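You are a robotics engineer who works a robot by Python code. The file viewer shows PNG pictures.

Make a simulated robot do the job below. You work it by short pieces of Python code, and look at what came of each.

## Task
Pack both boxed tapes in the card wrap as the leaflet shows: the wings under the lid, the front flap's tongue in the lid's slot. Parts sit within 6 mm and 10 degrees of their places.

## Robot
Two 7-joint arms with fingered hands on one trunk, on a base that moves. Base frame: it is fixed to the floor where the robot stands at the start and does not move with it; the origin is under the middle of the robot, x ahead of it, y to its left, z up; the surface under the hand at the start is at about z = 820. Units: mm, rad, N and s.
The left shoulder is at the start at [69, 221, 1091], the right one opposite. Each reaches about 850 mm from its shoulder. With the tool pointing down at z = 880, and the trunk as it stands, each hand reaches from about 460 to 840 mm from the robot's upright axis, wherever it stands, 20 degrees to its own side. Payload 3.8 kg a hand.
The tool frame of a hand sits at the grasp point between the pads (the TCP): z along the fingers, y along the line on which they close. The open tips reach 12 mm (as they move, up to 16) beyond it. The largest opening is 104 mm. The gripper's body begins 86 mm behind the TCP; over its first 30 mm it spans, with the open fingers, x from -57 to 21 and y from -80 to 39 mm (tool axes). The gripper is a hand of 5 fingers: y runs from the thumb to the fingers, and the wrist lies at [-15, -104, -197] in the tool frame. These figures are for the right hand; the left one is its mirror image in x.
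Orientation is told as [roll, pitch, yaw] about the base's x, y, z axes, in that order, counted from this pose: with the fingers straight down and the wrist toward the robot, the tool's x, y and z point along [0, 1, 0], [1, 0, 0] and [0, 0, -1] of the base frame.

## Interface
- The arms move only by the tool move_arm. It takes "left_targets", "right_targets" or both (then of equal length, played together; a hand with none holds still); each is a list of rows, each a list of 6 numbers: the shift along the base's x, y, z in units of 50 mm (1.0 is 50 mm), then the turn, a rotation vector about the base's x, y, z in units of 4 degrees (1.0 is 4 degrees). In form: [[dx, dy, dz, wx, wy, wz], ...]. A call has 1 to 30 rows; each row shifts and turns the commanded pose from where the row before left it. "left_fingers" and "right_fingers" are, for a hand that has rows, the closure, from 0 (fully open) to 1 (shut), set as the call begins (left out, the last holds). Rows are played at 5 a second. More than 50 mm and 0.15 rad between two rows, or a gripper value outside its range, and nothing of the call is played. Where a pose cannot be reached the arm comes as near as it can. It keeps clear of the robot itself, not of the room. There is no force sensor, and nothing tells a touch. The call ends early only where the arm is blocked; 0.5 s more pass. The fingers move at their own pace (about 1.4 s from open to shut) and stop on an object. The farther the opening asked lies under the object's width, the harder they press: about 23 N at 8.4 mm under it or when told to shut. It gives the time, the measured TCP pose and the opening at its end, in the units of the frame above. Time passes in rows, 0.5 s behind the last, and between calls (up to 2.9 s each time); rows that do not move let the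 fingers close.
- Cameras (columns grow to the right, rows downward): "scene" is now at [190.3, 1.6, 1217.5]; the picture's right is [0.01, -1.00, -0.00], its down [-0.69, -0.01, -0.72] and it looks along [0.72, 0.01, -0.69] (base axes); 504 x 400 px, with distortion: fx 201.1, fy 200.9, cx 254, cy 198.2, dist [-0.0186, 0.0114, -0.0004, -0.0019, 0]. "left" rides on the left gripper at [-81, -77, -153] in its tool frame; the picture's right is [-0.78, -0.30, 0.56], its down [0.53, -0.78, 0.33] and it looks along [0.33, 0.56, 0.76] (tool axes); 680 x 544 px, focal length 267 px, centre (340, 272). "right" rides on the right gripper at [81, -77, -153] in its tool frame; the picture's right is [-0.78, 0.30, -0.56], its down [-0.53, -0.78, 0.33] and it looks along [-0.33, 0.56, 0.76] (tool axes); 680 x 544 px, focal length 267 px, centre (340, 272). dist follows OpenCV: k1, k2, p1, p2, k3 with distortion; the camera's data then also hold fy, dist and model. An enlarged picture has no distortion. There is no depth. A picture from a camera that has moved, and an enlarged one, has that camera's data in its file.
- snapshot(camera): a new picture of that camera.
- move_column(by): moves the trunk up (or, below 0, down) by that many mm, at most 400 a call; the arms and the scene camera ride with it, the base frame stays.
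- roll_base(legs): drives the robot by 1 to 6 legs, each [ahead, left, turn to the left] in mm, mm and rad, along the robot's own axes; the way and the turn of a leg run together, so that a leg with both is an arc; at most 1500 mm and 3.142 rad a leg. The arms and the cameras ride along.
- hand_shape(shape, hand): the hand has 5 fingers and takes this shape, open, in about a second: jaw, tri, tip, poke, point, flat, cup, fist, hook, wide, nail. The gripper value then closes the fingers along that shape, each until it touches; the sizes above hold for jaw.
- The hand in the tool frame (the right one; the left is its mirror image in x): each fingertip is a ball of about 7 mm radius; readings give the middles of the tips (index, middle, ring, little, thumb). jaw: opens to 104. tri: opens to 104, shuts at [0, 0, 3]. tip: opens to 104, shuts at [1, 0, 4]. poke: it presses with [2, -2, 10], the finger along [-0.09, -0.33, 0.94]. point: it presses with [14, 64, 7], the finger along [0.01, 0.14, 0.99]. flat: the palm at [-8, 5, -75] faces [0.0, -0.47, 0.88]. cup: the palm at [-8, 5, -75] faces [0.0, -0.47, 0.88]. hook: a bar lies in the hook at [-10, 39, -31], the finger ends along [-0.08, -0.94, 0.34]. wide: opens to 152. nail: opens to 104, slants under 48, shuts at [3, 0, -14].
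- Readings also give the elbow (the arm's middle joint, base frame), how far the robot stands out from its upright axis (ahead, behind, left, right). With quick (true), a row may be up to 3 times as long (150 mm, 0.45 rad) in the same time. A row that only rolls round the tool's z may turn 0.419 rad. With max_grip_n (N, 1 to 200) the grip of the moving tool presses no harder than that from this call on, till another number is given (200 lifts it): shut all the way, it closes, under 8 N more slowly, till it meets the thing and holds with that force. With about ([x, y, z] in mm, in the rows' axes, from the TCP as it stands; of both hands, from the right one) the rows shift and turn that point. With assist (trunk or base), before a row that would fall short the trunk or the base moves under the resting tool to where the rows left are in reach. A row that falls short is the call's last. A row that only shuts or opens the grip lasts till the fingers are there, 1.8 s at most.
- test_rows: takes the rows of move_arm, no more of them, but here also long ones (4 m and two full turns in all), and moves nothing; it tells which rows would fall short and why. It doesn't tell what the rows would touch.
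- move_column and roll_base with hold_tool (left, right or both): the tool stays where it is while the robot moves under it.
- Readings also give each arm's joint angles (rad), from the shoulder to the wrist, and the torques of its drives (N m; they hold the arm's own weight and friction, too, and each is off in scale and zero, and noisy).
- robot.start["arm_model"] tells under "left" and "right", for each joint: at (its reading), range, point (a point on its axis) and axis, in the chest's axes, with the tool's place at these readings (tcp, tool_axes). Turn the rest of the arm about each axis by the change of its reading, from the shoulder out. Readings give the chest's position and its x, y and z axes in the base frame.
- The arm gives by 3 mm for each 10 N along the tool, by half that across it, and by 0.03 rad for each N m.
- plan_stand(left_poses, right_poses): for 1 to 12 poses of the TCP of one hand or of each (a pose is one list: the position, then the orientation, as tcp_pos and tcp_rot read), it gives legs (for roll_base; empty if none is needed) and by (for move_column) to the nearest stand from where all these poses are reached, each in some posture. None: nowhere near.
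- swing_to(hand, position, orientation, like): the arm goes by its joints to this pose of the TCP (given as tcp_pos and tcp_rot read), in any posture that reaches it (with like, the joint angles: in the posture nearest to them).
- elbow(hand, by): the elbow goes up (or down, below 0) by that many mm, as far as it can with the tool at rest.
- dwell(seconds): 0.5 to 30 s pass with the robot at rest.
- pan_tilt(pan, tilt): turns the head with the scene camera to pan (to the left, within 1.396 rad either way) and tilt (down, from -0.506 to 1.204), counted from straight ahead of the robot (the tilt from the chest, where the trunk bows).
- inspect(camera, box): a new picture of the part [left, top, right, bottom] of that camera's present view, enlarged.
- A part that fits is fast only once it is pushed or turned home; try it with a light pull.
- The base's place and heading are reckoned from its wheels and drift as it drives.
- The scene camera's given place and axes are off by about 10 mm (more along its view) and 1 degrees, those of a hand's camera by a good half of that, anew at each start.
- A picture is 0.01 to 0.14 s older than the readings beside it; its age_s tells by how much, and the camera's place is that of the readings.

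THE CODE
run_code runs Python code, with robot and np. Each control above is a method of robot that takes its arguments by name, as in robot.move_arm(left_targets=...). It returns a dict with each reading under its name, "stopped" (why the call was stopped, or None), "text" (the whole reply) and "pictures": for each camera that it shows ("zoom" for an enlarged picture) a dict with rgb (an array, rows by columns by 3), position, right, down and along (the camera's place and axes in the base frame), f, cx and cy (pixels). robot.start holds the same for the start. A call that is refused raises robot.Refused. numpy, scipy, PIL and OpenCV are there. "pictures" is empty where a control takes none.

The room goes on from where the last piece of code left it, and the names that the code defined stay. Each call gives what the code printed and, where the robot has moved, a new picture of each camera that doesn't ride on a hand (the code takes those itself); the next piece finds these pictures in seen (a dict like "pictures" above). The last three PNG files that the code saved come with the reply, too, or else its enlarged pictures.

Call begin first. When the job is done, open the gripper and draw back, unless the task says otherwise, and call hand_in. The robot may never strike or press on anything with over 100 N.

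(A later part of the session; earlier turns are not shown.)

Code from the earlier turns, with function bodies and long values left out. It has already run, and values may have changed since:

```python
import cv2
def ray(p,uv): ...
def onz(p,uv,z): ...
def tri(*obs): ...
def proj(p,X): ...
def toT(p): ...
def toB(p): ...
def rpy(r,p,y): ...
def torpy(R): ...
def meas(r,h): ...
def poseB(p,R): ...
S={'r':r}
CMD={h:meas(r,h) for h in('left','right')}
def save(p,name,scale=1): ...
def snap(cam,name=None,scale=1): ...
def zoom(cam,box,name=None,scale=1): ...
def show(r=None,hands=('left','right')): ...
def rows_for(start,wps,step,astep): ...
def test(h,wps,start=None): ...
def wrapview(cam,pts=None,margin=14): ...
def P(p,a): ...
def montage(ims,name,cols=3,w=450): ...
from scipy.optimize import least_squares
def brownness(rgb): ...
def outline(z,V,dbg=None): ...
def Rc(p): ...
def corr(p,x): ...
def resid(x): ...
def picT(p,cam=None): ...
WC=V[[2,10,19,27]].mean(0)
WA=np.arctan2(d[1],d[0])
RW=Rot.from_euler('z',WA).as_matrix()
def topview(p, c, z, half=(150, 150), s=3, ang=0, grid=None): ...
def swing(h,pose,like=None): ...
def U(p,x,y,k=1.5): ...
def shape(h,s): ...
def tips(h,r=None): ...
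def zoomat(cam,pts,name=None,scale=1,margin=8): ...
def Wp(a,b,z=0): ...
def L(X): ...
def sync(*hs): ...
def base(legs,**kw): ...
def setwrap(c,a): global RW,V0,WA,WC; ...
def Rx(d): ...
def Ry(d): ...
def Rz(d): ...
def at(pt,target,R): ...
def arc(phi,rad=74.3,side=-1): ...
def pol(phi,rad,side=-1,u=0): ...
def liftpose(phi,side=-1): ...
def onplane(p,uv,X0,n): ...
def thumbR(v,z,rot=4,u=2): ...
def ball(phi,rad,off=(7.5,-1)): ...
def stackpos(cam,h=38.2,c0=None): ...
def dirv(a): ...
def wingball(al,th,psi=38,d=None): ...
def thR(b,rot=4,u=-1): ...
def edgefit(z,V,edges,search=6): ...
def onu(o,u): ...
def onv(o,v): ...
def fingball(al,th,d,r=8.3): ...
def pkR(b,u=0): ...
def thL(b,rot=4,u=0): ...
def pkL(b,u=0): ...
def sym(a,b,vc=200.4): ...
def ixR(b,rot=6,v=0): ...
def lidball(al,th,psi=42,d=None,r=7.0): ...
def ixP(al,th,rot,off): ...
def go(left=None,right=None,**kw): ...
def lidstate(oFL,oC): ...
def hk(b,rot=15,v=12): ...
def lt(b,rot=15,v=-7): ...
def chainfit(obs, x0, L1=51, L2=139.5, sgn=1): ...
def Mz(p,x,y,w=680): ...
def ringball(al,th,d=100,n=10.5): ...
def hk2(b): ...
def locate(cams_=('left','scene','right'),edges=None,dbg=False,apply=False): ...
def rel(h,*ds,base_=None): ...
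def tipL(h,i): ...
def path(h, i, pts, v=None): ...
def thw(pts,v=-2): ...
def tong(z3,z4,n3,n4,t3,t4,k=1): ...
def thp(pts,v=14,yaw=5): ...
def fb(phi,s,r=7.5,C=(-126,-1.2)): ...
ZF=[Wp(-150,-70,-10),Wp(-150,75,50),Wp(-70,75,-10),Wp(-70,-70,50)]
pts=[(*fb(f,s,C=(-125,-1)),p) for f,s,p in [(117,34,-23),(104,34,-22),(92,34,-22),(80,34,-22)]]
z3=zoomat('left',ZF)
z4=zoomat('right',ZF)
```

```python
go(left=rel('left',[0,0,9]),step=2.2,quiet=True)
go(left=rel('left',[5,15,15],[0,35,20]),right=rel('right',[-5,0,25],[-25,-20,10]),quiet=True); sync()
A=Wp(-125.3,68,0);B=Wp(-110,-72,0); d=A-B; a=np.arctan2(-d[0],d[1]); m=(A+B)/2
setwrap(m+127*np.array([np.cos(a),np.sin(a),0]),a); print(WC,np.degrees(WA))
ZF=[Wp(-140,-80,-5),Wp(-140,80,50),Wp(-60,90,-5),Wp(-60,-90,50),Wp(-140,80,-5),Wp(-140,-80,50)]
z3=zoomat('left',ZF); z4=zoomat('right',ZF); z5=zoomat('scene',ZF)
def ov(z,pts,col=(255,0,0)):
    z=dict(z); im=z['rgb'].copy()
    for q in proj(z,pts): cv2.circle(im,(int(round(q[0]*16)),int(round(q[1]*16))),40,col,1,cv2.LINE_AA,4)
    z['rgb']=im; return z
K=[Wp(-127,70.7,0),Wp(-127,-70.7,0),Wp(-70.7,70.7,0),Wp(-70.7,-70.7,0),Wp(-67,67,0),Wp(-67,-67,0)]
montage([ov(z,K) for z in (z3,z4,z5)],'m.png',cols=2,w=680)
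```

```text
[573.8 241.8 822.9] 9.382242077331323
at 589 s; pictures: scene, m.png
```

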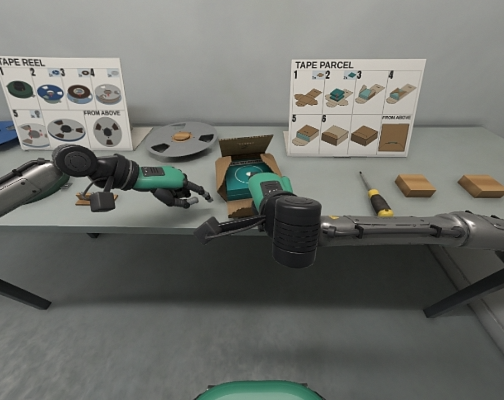

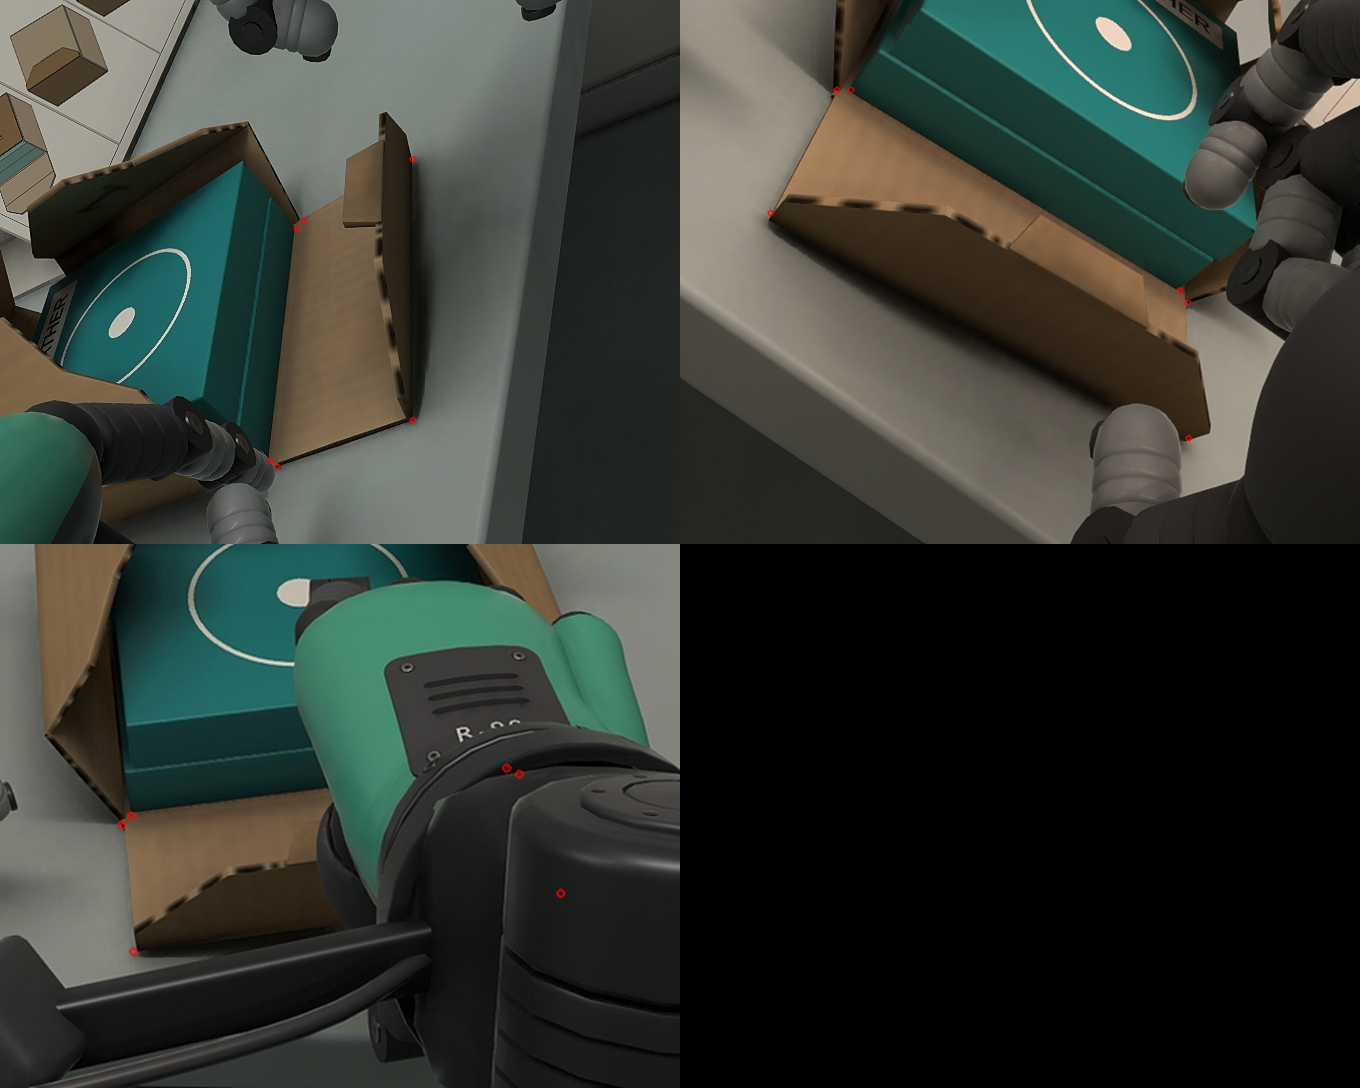

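```python
RP=RW@Rz(24)@Rx(-8)@rpy(0,0,-90)
PT_L=np.array(S['r']['left_fingertips'][0])
go(left=[at(PT_L,Wp(-98,75,50),RP),at(PT_L,Wp(-96,57,15),RP)],step=12,quiet=True); sync('left')
t=tipL('left',0); print(L(tips('left')))
go(left=rel('left',np.array([-96,55,-4])-t),step=3.5)
print(tipL('left',0))
go(right=thp([(-170,55,-22),(-155,32,-22)],v=14,yaw=3),step=12,quiet=True); sync('right')
pts=[(*fb(f,s,C=(-125,-1)),p) for f,s,p in [(72,35,-22),(88,35,-22),(104,35,-22),(118,34.5,-24),(130,34,-26)]]
go(right=thp(pts,v=14,yaw=3),step=3,astep=0.03)
print(L(tips('right')[[0,4]]),tipL('left',0))
ZF=[Wp(-150,-70,-10),Wp(-150,75,50),Wp(-70,75,-10),Wp(-70,-70,50)]
z3=zoomat('left',ZF); z4=zoomat('right',ZF); montage([ov(z3,K),ov(z4,K)],'m.png',cols=2,w=680)
```

```text
[[ -96.2   56.5   14.6]
 [-104.7  135.7   63.1]
 [ -92.2  144.6   65.9]
 [ -81.7  149.7   70.3]
 [-113.9   86.8   37.6]]
left p [447.6 340.  814.9] rpy [ -0.1  -9.2 -57. ] w 0.1 point err [-0.4  0.2  4.6] rot err [-1.2 -0.9  0.1] q [0.977, 0.963, -0.902, 1.887, 1.396, -0.895, -0.325]
[-96.   53.9   3. ]
right p [496.7 244.6 853.3] rpy [  0.2 -25.9  12.5] w 45.9 nail err [-1.7  0.1  1.4] rot err [0.2 0.1 0.2] q [1.408, 0.531, -1.518, 1.932, 0.157, -1.223, 1.405]
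[[ -54.4   17.9   55.8]
 [-110.2   13.4   30.4]] [-96.   54.7   3. ]
at 598 s; pictures: scene, m.png
```

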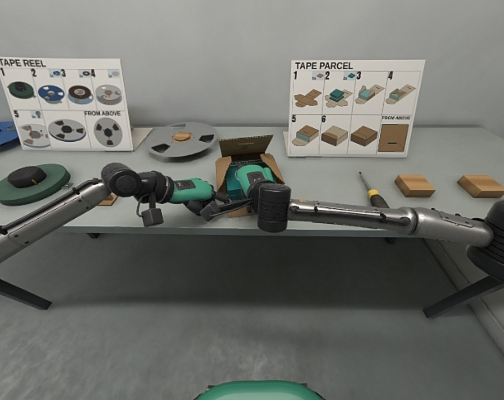

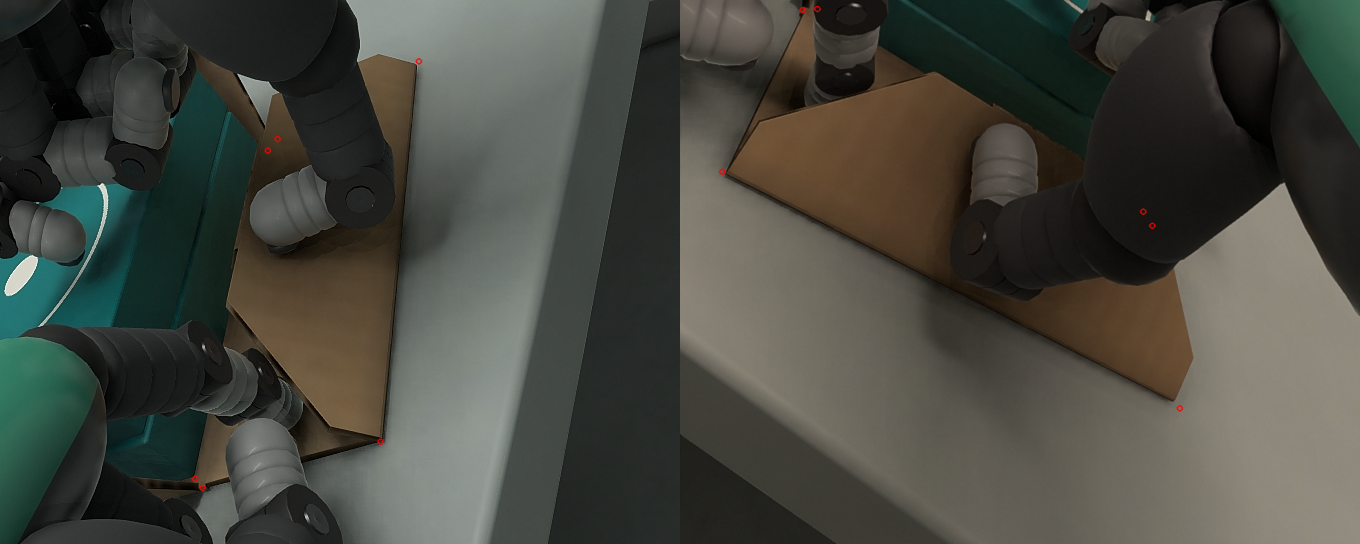

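```python
tong(z3,z4,(383,437),(48,172),(231,305),(248,72))
pts=[(*fb(f,s,C=(-125,-1.5)),p) for f,s,p in [(141,34,-28)]]
go(right=thp(pts,v=14,yaw=3),step=2.5,astep=0.03)
print(L(tips('right')[[0,4]]),tipL('left',0))
z1=zoomat('left',ZF); z2=zoomat('right',ZF)
pts=[(*fb(f,s,C=(-125,-1)),p) for f,s,p in [(130,34,-26),(117,34,-24),(104,34,-22),(92,34,-22),(85,34,-22)]]
go(right=thp(pts,v=14,yaw=3),step=2.2,astep=0.03,quiet=True)
go(right=thp([(-155,35,-22)],v=14,yaw=3),step=6,quiet=True)
z3=zoomat('left',ZF); z4=zoomat('right',ZF); montage([z1,z2,z3,z4],'m.png',cols=2,w=680)
```

```text
notch [-127.1   69.5    0. ] tip [-100.8   42.7   31. ] [0.5 0.5] [0.1 0.1] phi 130.4 len 40.6
right p [502.4 247.7 851.8] rpy [  0.5 -27.6  12.4] w 46.5 nail err [-1.5  2.3  2.9] rot err [0.3 0.5 0.3] q [1.396, 0.529, -1.524, 1.92, 0.112, -1.204, 1.422]
[[ -49.    19.9   54.9]
 [-104.    16.3   27.6]] [-94.8  54.6   4.4]
at 604 s; pictures: scene, m.png
```

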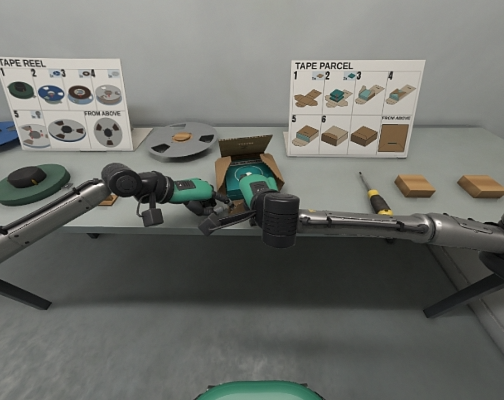

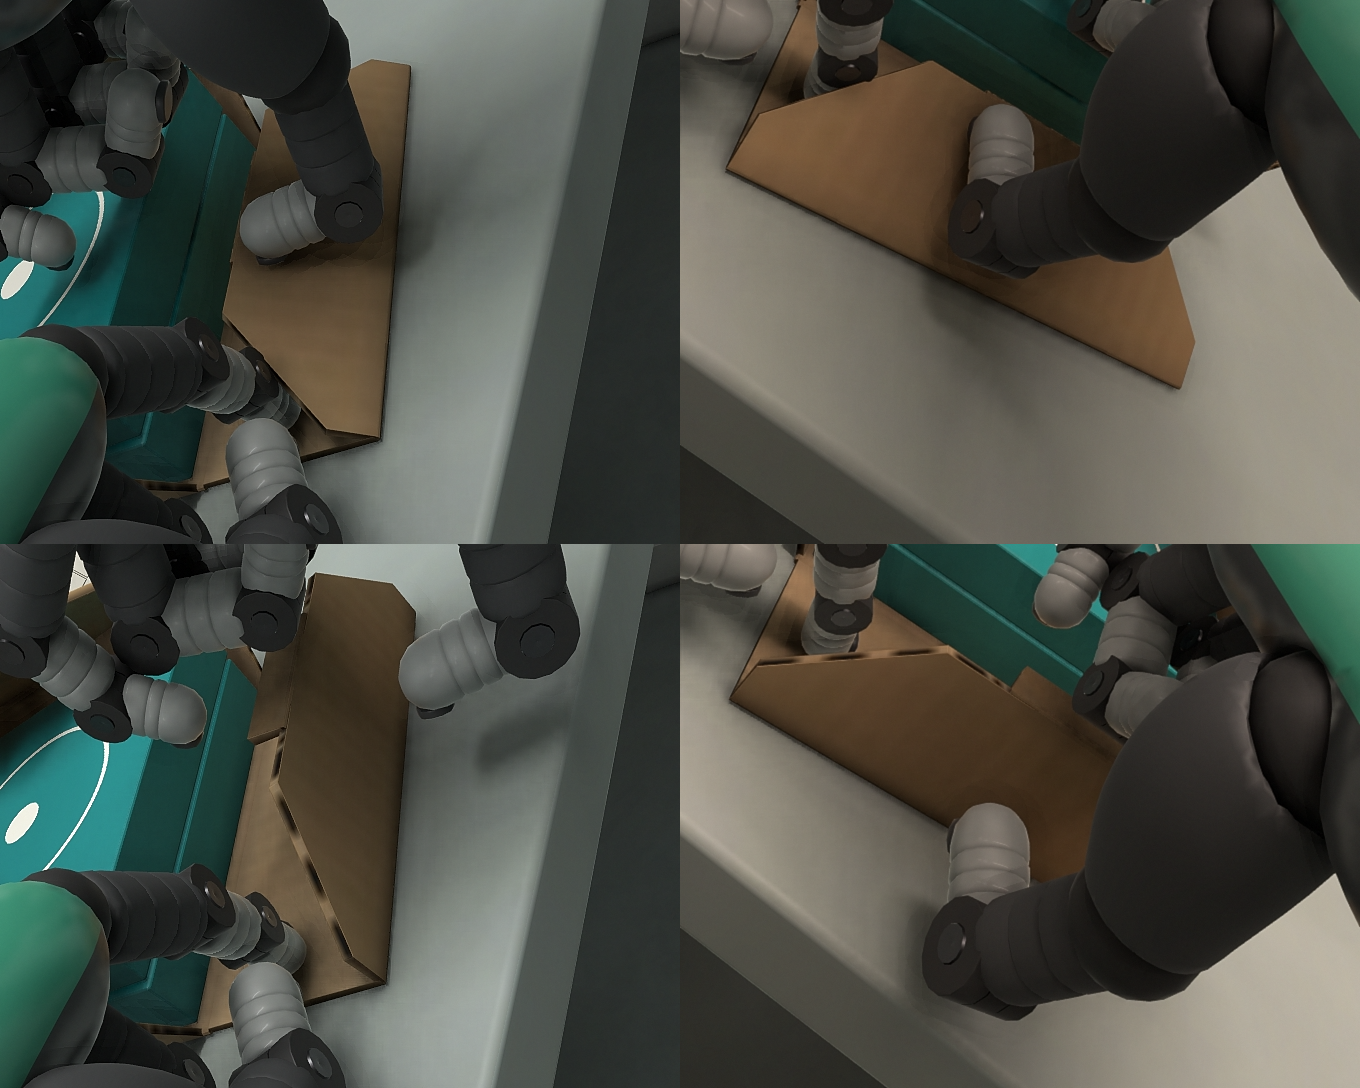

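```python
tong(z1,z2,(380,436),(48,170),(223,316),(252,61))
tong(z3,z4,(387,438),(50,154),(279,237),(268,110))
```

```text
notch [-128.5   70.7    3. ] tip [-96.   41.8  28.8] [0.1 0.1] [0. 0.] phi 141.5 len 41.5
notch [-128.4   69.7    0.8] tip [-122.3   39.3   41. ] [0.9 0.9] [0.8 0.8] phi 98.6 len 40.7
at 604 s; pictures: none, as the robot has not moved
```

```python
go(left=rel('left',[0,0,12]),step=2.5,quiet=True)
go(left=rel('left',[2,12,18],[0,50,30]),right=rel('right',[-3,0,30],[-15,-30,25]),quiet=True); sync()
RQ=RW@Rz(-24)@Rx(5)@rpy(0,0,90)
w=[(Wp(-170,-120,100),RW@Rz(35)@Ry(-8)@rpy(0,0,0)),(Wp(-135,-150,90),RQ)]
print(test('right',w))
go(right=w,quiet=True)
shape('right','point'); sync()
PT_R=np.array(S['r']['right_fingertips'][0])
print(L(tips('right')))
ZF=[Wp(-140,-80,-5),Wp(-140,80,50),Wp(-60,90,-5),Wp(-60,-90,50),Wp(-140,80,-5),Wp(-140,-80,50)]
z3=zoomat('left',ZF); z4=zoomat('right',ZF); z5=zoomat('scene',ZF)
montage([ov(z,K) for z in (z3,z4,z5)],'m.png',cols=2,w=680)
```

```text
every row is in reach
right fingertips at the last pose, as now bent (base frame): [[577.0, 359.0, 930.0], [568.0, 322.0, 960.0], [580.0, 311.0, 968.0], [589.0, 304.0, 975.0], [548.0, 305.0, 925.0]]
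right point 0.2 [[13.8, 67.1, -1.8], [-10.2, -8.2, -51.3], [-25.4, -10.7, -56.3], [-37.1, -9.4, -60.9], [18.2, 31.8, -27.0]]
[[-120.3  -81.8   99.4]
 [-131.3 -164.1  141.9]
 [-118.7 -173.   146.8]
 [-107.7 -177.   151.5]
 [-139.9 -114.1  121.2]]
at 612 s; pictures: scene, m.png
```

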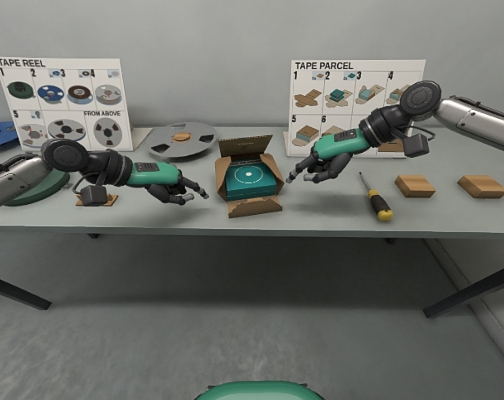

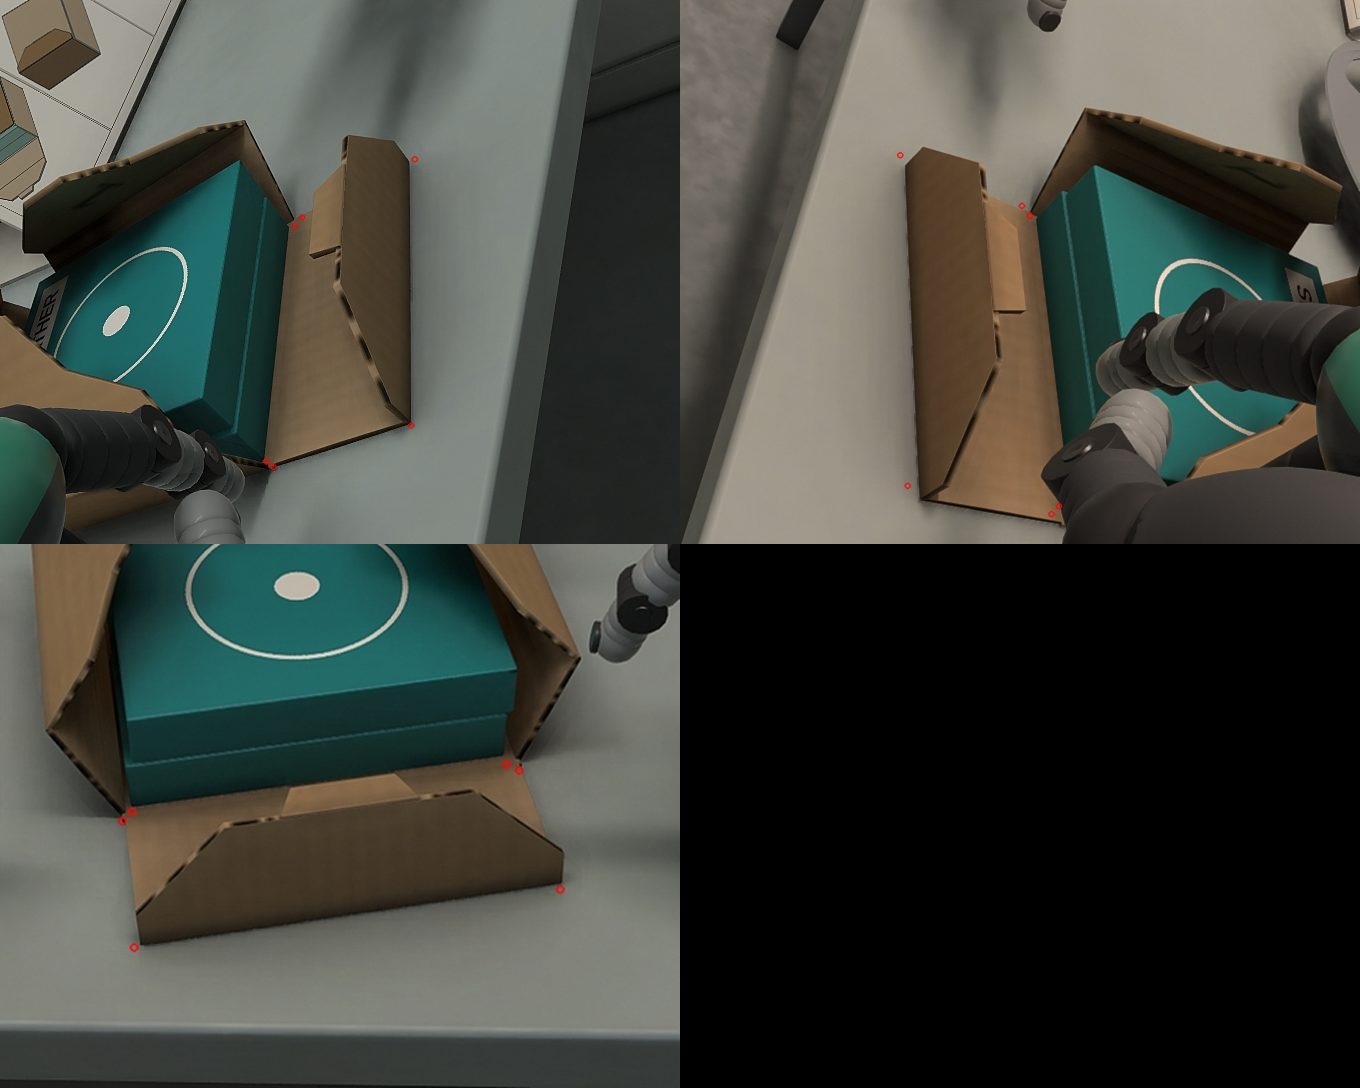

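```python
def fitwrap(obs,apply=False,x0=None):
    # obs: list of (local point,(pic,uv))
    def f(x):
        R=Rz(np.degrees(x[2]/1000)); c=np.array([x[0],x[1],823.1])
        out=[]
        for q,(p,uv) in obs:
            X=c+R@np.array(q,float); d=np.linalg.norm(X-np.array(p['position']))
            out+=list((proj(p,X)[0]-uv)*d/p['f'])
        return out
    s=least_squares(f,[WC[0],WC[1],WA*1000] if x0 is None else x0)
    print('fit',s.x[:2].round(1),round(np.degrees(s.x[2]/1000),2),'res mm',np.round(s.fun,1))
    if apply: setwrap(np.array([s.x[0],s.x[1],823.1]),s.x[2]/1000)
    return s.x
FL=(-127.4,70.7,-1.2);FR=(-127.4,-70.7,-1.2)
fitwrap([(FL,U(z4,226,167,1)),(FR,U(z4,240,498,1)),((-70.7,-70.7,0),U(z4,383,522,1))])
fitwrap([(FL,U(z5,140,399,1)),(FR,U(z5,562,338,1))])
fitwrap([(FL,U(z3,411,421,1)),(FR,U(z3,409,160,1))])
fitwrap([(FL,U(z4,226,167,1)),(FR,U(z4,240,498,1)),(FL,U(z5,140,399,1)),(FR,U(z5,562,338,1))],True)
go(right=[at(PT_R,Wp(-104,-58,60),RQ),at(PT_R,Wp(-103,-52,20),RQ)],step=15,quiet=True); sync('right')
t=tipL('right',0)
go(right=rel('right',np.array([-104,-51,9.5])-t),step=5,quiet=True)
print(tipL('right',0))
z4=zoomat('right',ZF); z3=zoomat('left',ZF)
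p,R=CMD['right']
go(right=[(p+np.array([-47,-4,0]),R)],step=4)
z5=zoomat('scene',ZF+[Wp(-190,-80,0),Wp(-190,80,0)]); z6=zoomat('right',ZF+[Wp(-190,-80,0),Wp(-190,80,0)])
montage([z3,z4,z5,z6],'m.png',cols=2,w=680)
```

```text
fit [578.4 240.6] 10.02 res mm [ 0.1 -0.5 -0.2  0.2  0.3  0.2]
fit [520.4 199.8] 7.82 res mm [ 17.4  -1.6 -17.1   6.8]
fit [575.9 241.8] 10.37 res mm [-0. -0.  0.  0.]
fit [552.7 209.6] 7.64 res mm [-26.2   5.7 -30.7  14.2   9.1 -29.1 -33.6 -19.6]
[-103.1  -49.4    9.5]
right p [407.1  77.7 825.6] rpy [ 0.  -4.6 75.1] w 96.0 point err [ 0.1  0.7 -1.8] rot err [0. 0. 0.] q [1.405, 1.121, -1.363, 1.92, 1.808, -0.894, -0.679]
at 618 s; pictures: scene, m.png
```

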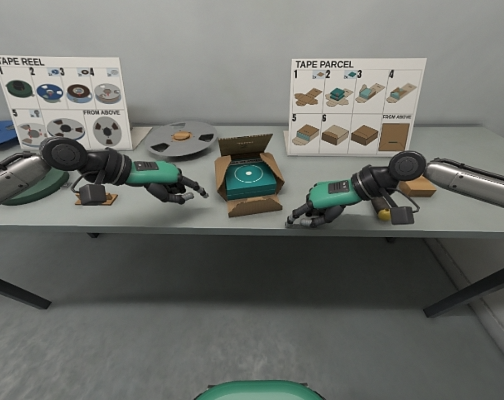

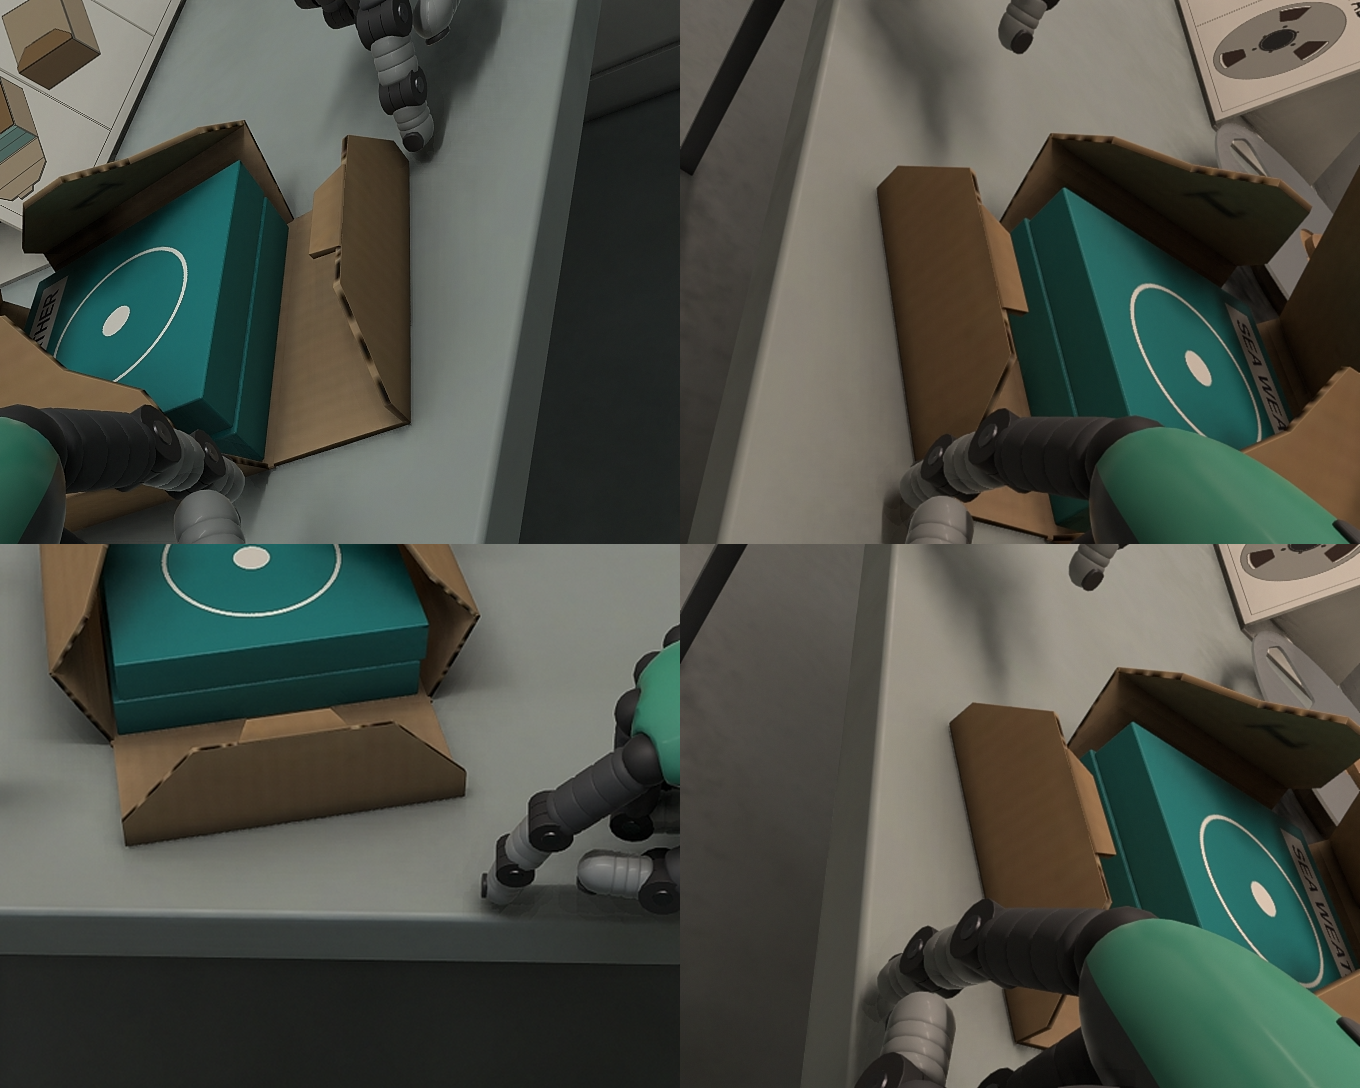

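```python
ks=680/504
x=fitwrap([(FL,U(z6,271,178,1)),(FR,U(z6,336,498,1)),(FL,U(z5,127,301,ks)),(FR,U(z5,464,251,ks))],x0=[577,241,175])
assert abs(x[0]-577)<5 and abs(x[1]-241)<5
setwrap(np.array([x[0],x[1],823.1]),x[2]/1000)
go(right=rel('right',[0,0,55]),step=15,quiet=True)
go(right=[at(PT_R,Wp(-104,-58,65),RQ),at(PT_R,Wp(-103,-52,20),RQ)],step=15,quiet=True); sync('right')
t=tipL('right',0)
go(right=rel('right',np.array([-104,-51,10.5])-t),step=5,quiet=True)
print(tipL('right',0))
z4=zoomat('right',ZF); z3=zoomat('left',ZF); z5=zoomat('scene',ZF)
montage([ov(z,K) for z in (z3,z4,z5)],'m.png',cols=2,w=680)
```

```text
fit [576.8 239.7] 9.98 res mm [-0.5 -2.5 -0.1 -1.9  1.  -2.1  2.3 -1.4]
[-102.3  -50.1   11.3]
at 622 s; pictures: scene, m.png
```

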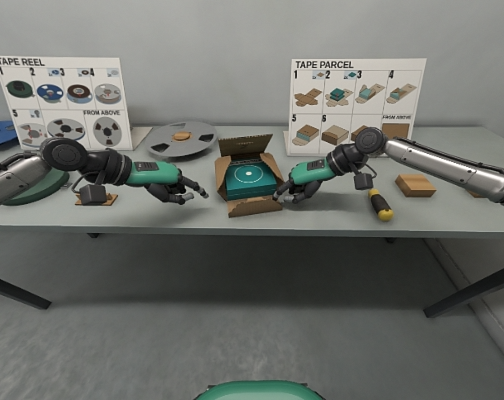

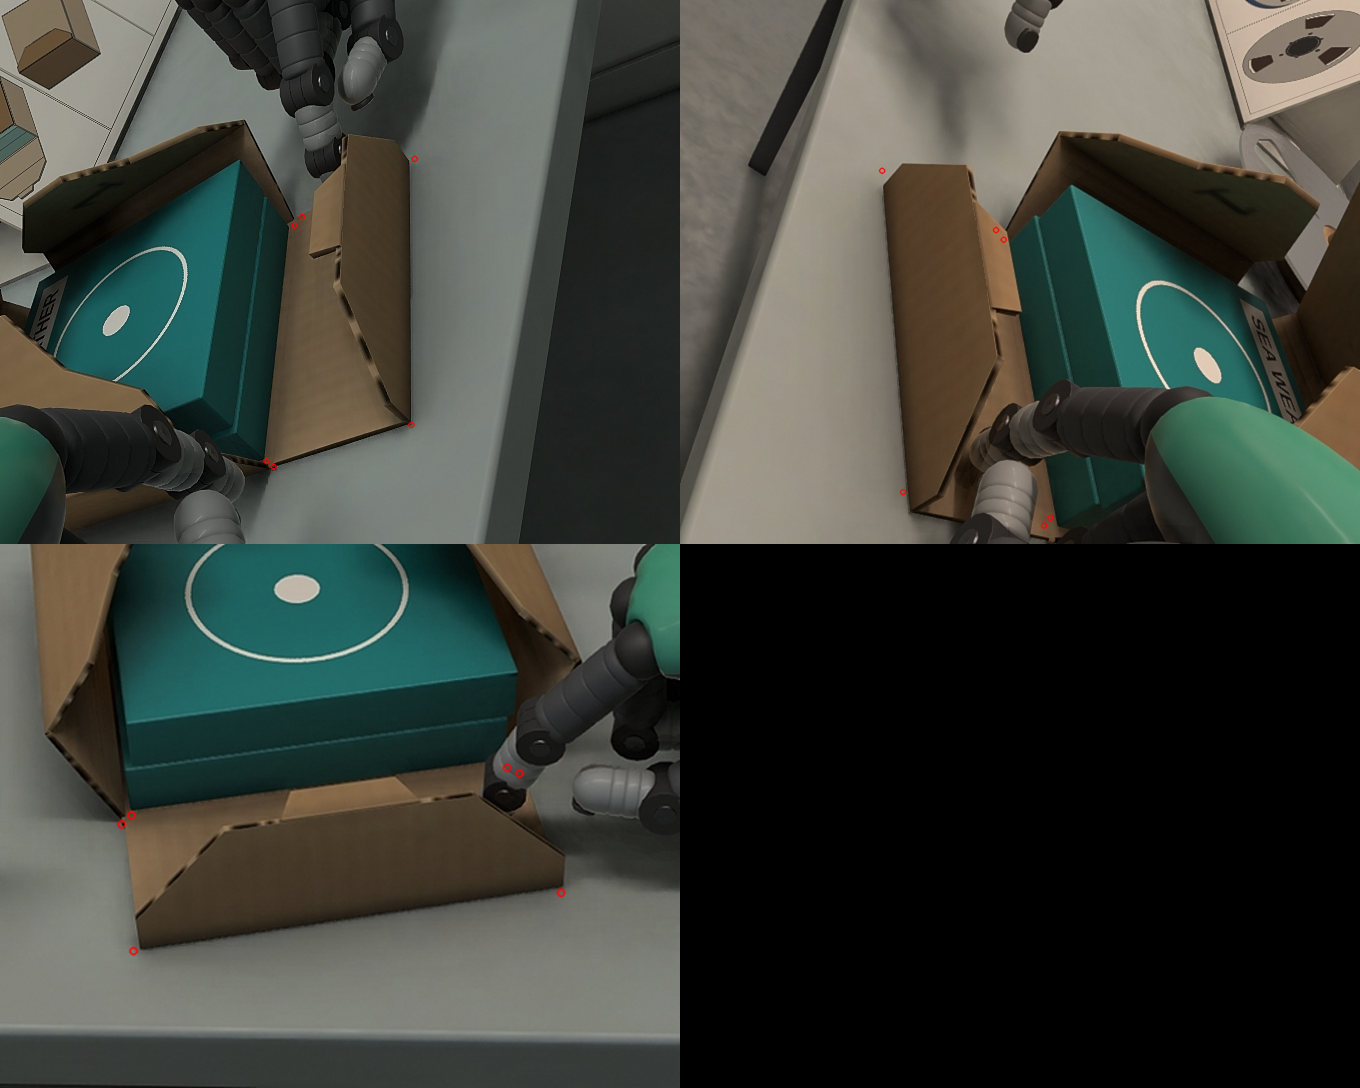

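```python
p,R=CMD['right']
go(right=[(p+np.array([-47,-3,-1]),R)],step=4)
ZG=ZF+[Wp(-190,-80,0),Wp(-190,80,0)]
z5=zoomat('scene',ZG); z6=zoomat('right',ZG); z3=zoomat('left',ZG)
montage([z3,z6,z5],'m.png',cols=2,w=680)
```

```text
right p [434.6 105.7 827.9] rpy [ 0.5 -5.  75.6] w 96.0 point err [0.1 1.5 0.9] rot err [ 0.1  0.  -0.2] q [1.415, 0.988, -1.351, 1.805, 1.791, -0.916, -0.663]
at 625 s; pictures: scene, m.png
```

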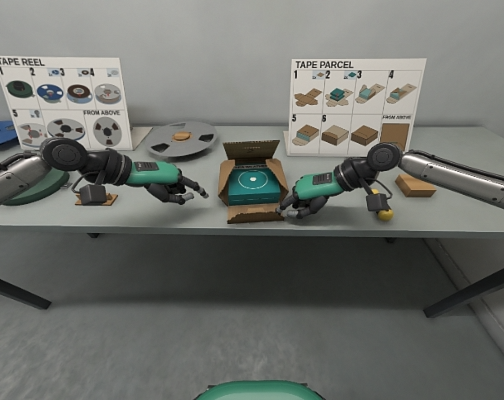

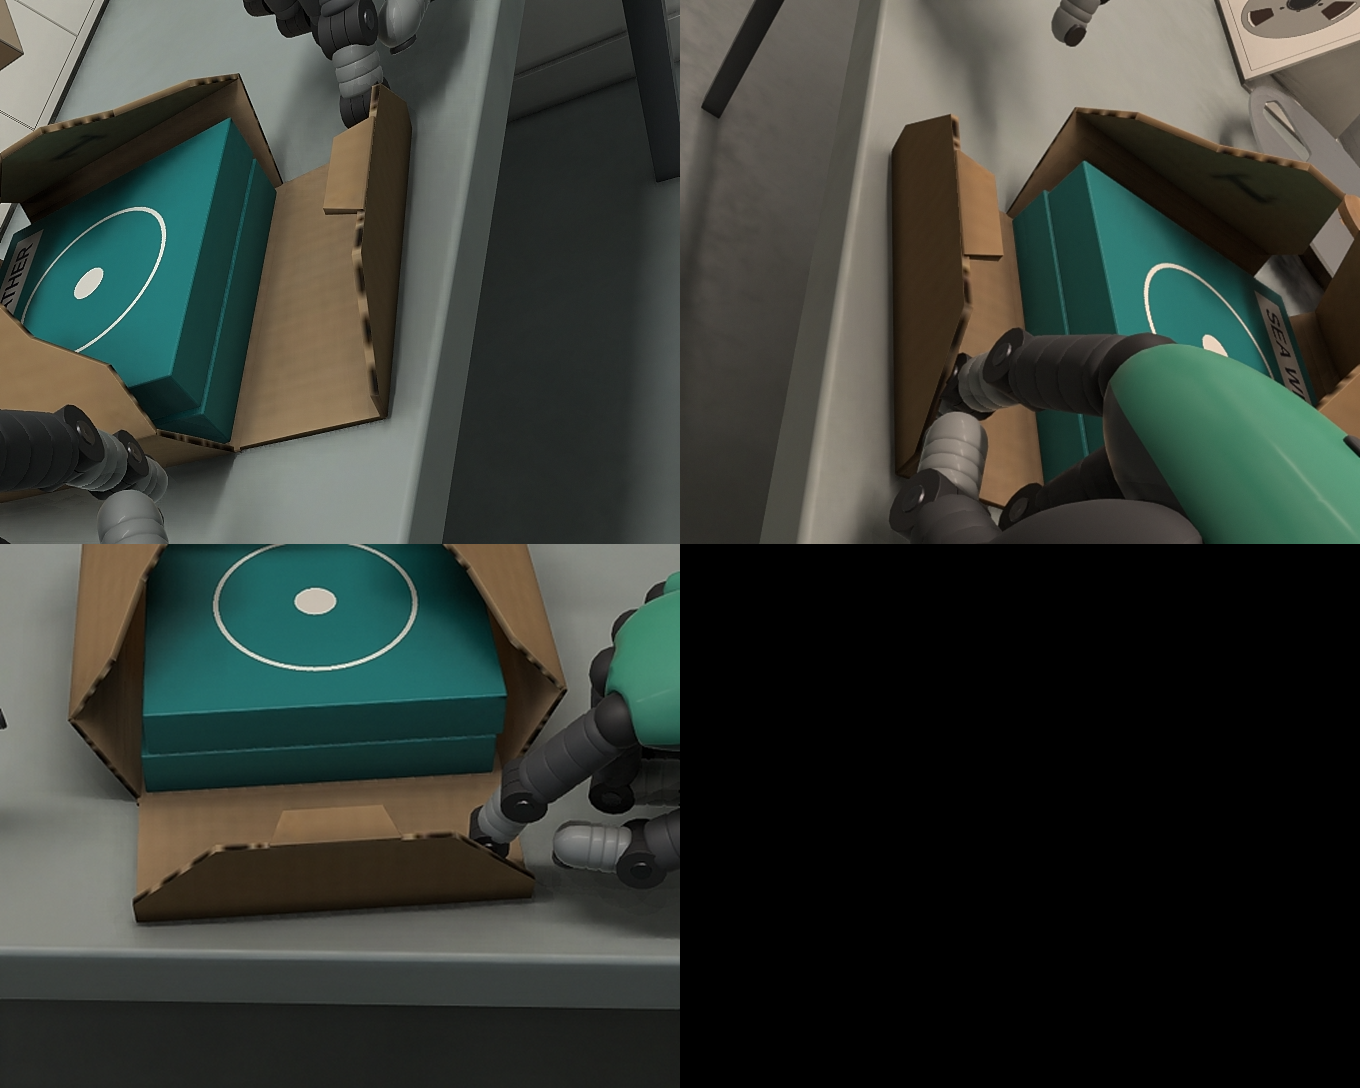

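```python
x=fitwrap([(FL,U(z3,388,414,1)),(FR,U(z3,412,126,1)),(FL,U(z5,136,378,ks)),(FR,U(z5,531,354,ks))],x0=[550,230,70])
assert abs(x[0]-550)<15 and abs(x[1]-230)<15
setwrap(np.array([x[0],x[1],823.1]),x[2]/1000)
print('edge',onz(*U(z5,330,411,ks),820.6),tipL('right',0))
d=x[0]-514
p,R=CMD['right']
go(right=[(p+np.array([-d-3,-4,0]),R)],step=4,quiet=True)
go(right=rel('right',[10,0,1]),step=2,quiet=True)
setwrap(WC+np.array([-d,-8,0]),0.0)
ZG=[Wp(-150,-80,-5),Wp(-150,80,50),Wp(-60,90,-5),Wp(-60,-90,50),Wp(-150,80,-5),Wp(-150,-80,50)]
z5=zoomat('scene',ZG); z6=zoomat('right',ZG); z3=zoomat('left',ZG)
montage([z3,z6,z5],'m.png',cols=2,w=680)
```

```text
fit [549.9 228.9] 4.06 res mm [ 0.9  0.7  1.   0.3  0.  -0.9  0.6 -1.3]
edge [402.8 222.  820.6] [-117.6  -51.8   10. ]
at 629 s; pictures: scene, m.png
```

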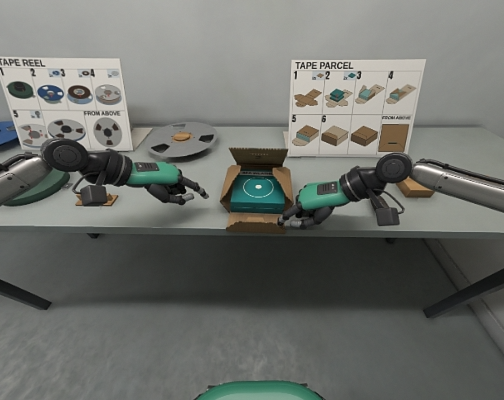

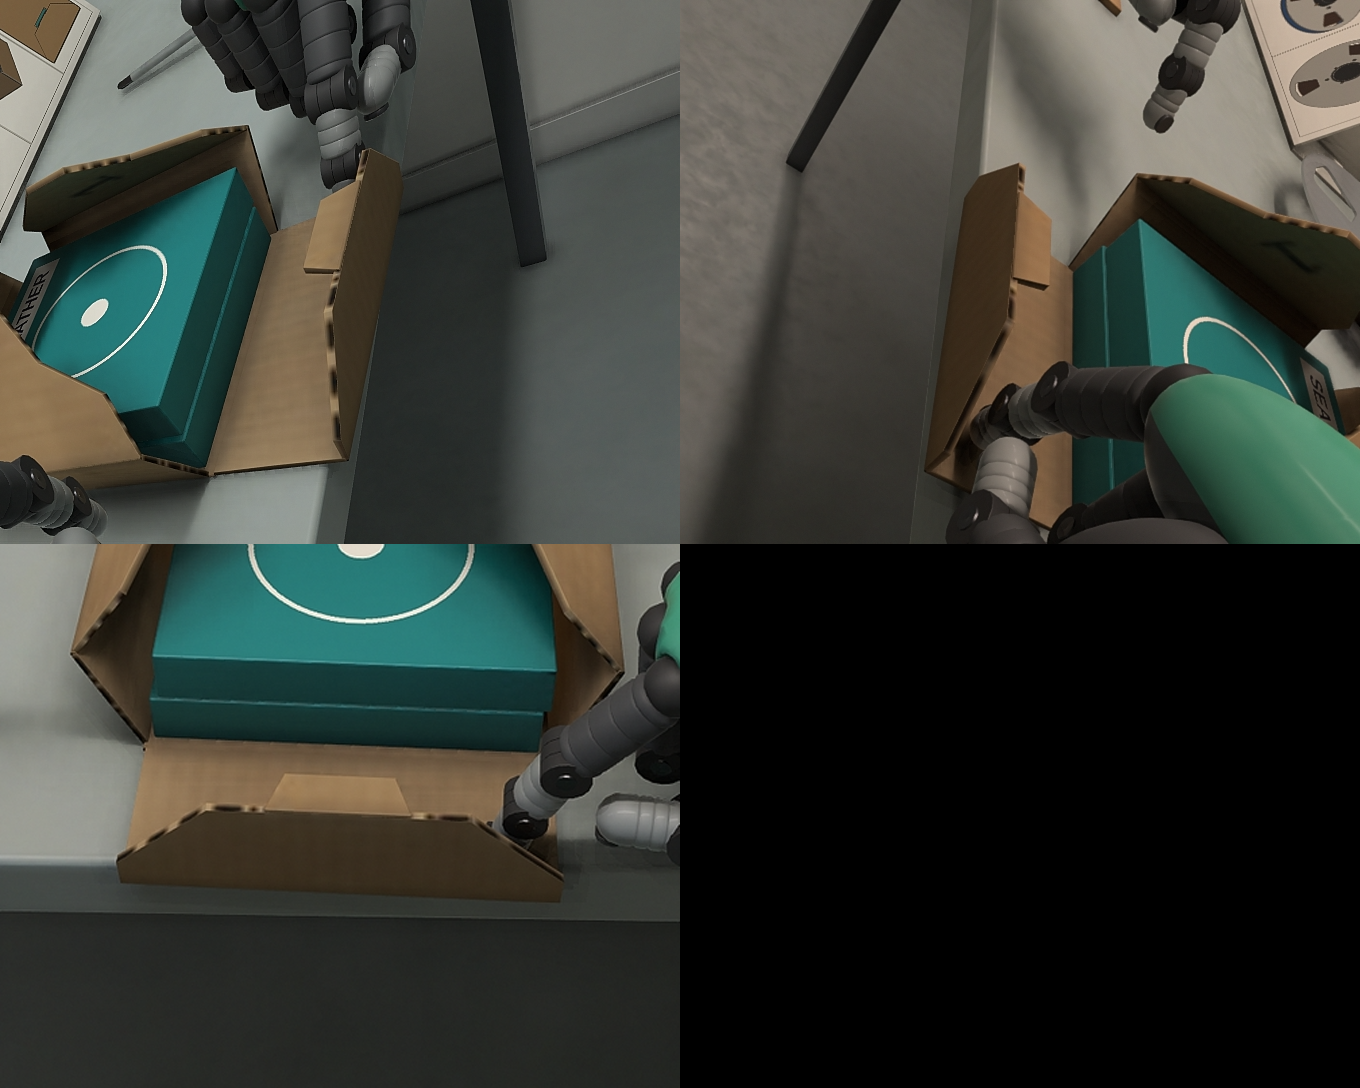

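```python
x=fitwrap([(FL,U(z3,347,458,1)),(FR,U(z3,404,180,1)),(FL,U(z5,122,338,ks)),(FR,U(z5,559,357,ks)),((-70.7,70.7,0),U(z3,213,473,1)),((-70.7,70.7,0),U(z5,145,203,ks))],x0=[515,215,-30])
assert abs(x[0]-517)<15 and abs(x[1]-215)<20
setwrap(np.array([x[0],x[1],823.1]),x[2]/1000)
print('edge',onz(*U(z5,40,319,ks),820.6),onz(*U(z5,585,327,ks),820.6))
print('flap',onv(U(z3,347,458,1),70.7),onv(U(z3,334,318,1),40),onv(U(z3,369,149,1),-40),onv(U(z3,404,180,1),-70.7))
print('tongue',onv(U(z3,340,268,1),22),onv(U(z3,305,267,1),17))
go(right=rel('right',[3,-3,20],[0,-15,45],[10,-25,25]),step=15,quiet=True)
ZS=[Wp(-80,-90,0),Wp(-80,90,0),Wp(80,-90,40),Wp(80,90,40),Wp(-80,90,50),Wp(-80,-90,50)]
z5=zoomat('scene',ZS); 
KB=[Wp(a,b,z) for a in(-67,67) for b in (-67,67) for z in (0,19,38) if a<0 or z==38]+[Wp(0,0,38),Wp(-70.7,70.7,0),Wp(-70.7,-70.7,0)]
save(ov(z5,KB),'z1.png',2.5)
```

```text
fit [519.7 212.8] -3.57 res mm [ 1.6  0.1  0.9  3.  -0.1 -0.6  1.1 -0.4 -0.  -0.7  0.7 -0.9]
edge [405.  318.9 820.6] [400.3 141.3 820.6]
flap [-126.1   70.7   -0.8] [-128.7   40.    36.9] [-128.7  -40.    39.7] [-127.4  -70.7    1.5]
tongue [-129.1   22.    41.4] [-116.1   17.    42.2]
at 632 s; pictures: scene, z1.png
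```

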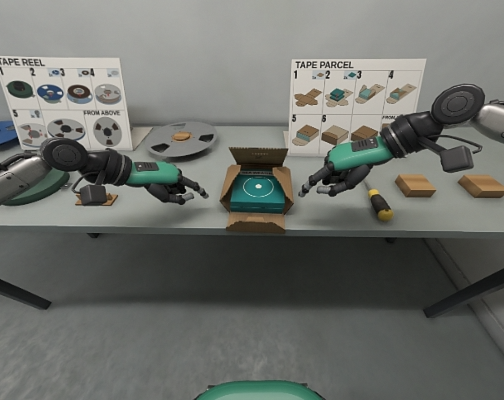

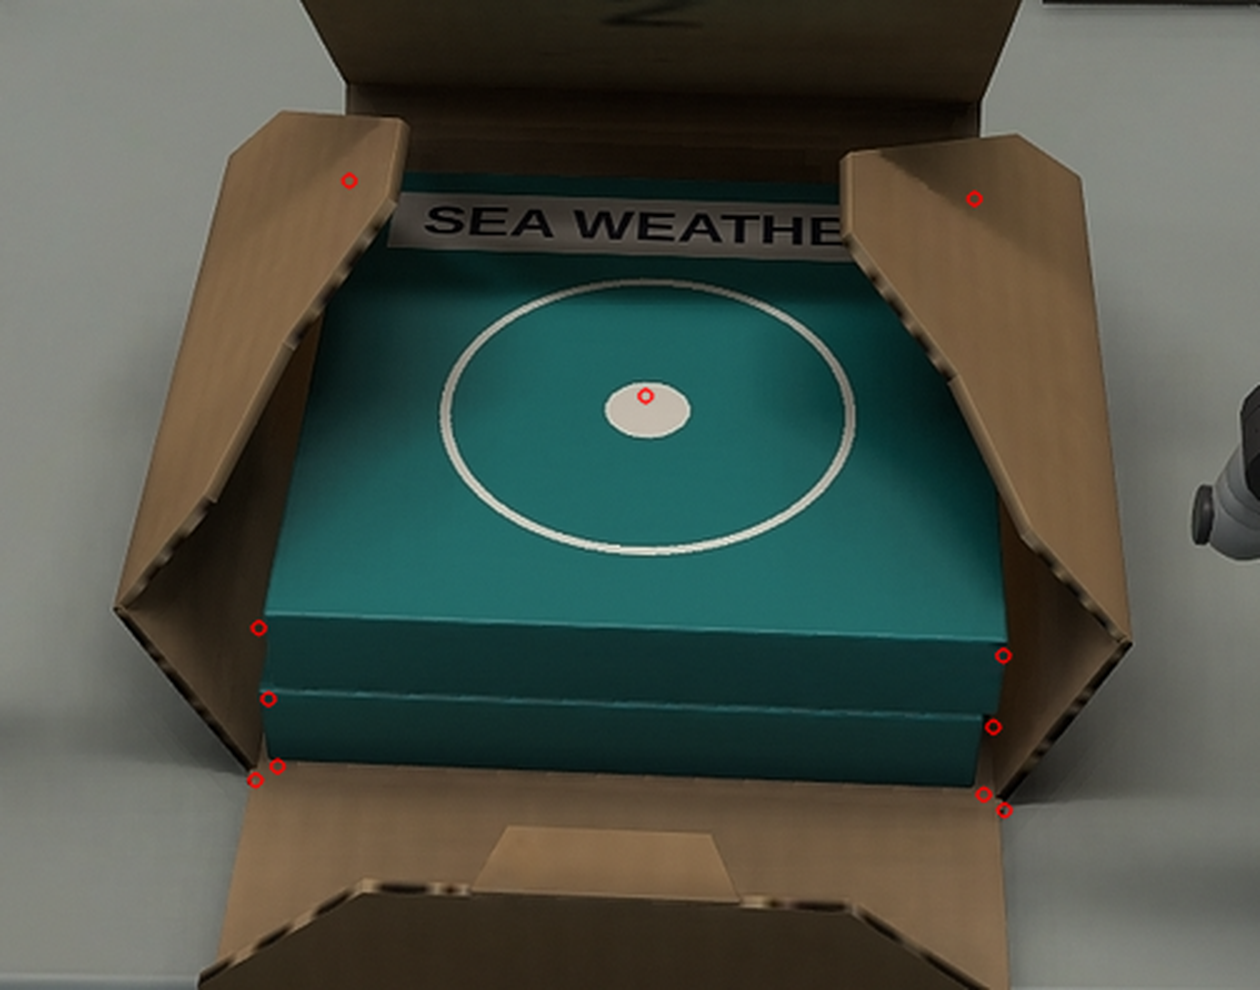

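```python
Wk=(WC.copy(),WA)
setwrap(np.array([576.8,239.7,823.1]),np.radians(9.98))
zo=zoomat('left',ZF+[Wp(-190,-80,0),Wp(-190,80,0)])
setwrap(np.array([549.9,228.9,823.1]),np.radians(4.06))
print('loaded',onv(U(zo,388,414,1),70.7),onv(U(zo,362,252,1),40),onv(U(zo,379,84,1),-40),onv(U(zo,412,126,1),-70.7))
setwrap(*Wk)
ZG=[Wp(-140,-75,-5),Wp(-140,75,45),Wp(-100,75,-5),Wp(-100,-75,45),Wp(-140,75,-5),Wp(-140,-75,45)]
z3=zoomat('left',ZG); z4=zoomat('right',ZG); montage([z3,z4],'m.png',cols=2,w=680)
```

```text
loaded [-127.3   70.7    0.3] [-132.7   40.    40.4] [-131.8  -40.    39.9] [-127.   -70.7   -0.4]
at 632 s; pictures: m.png
```

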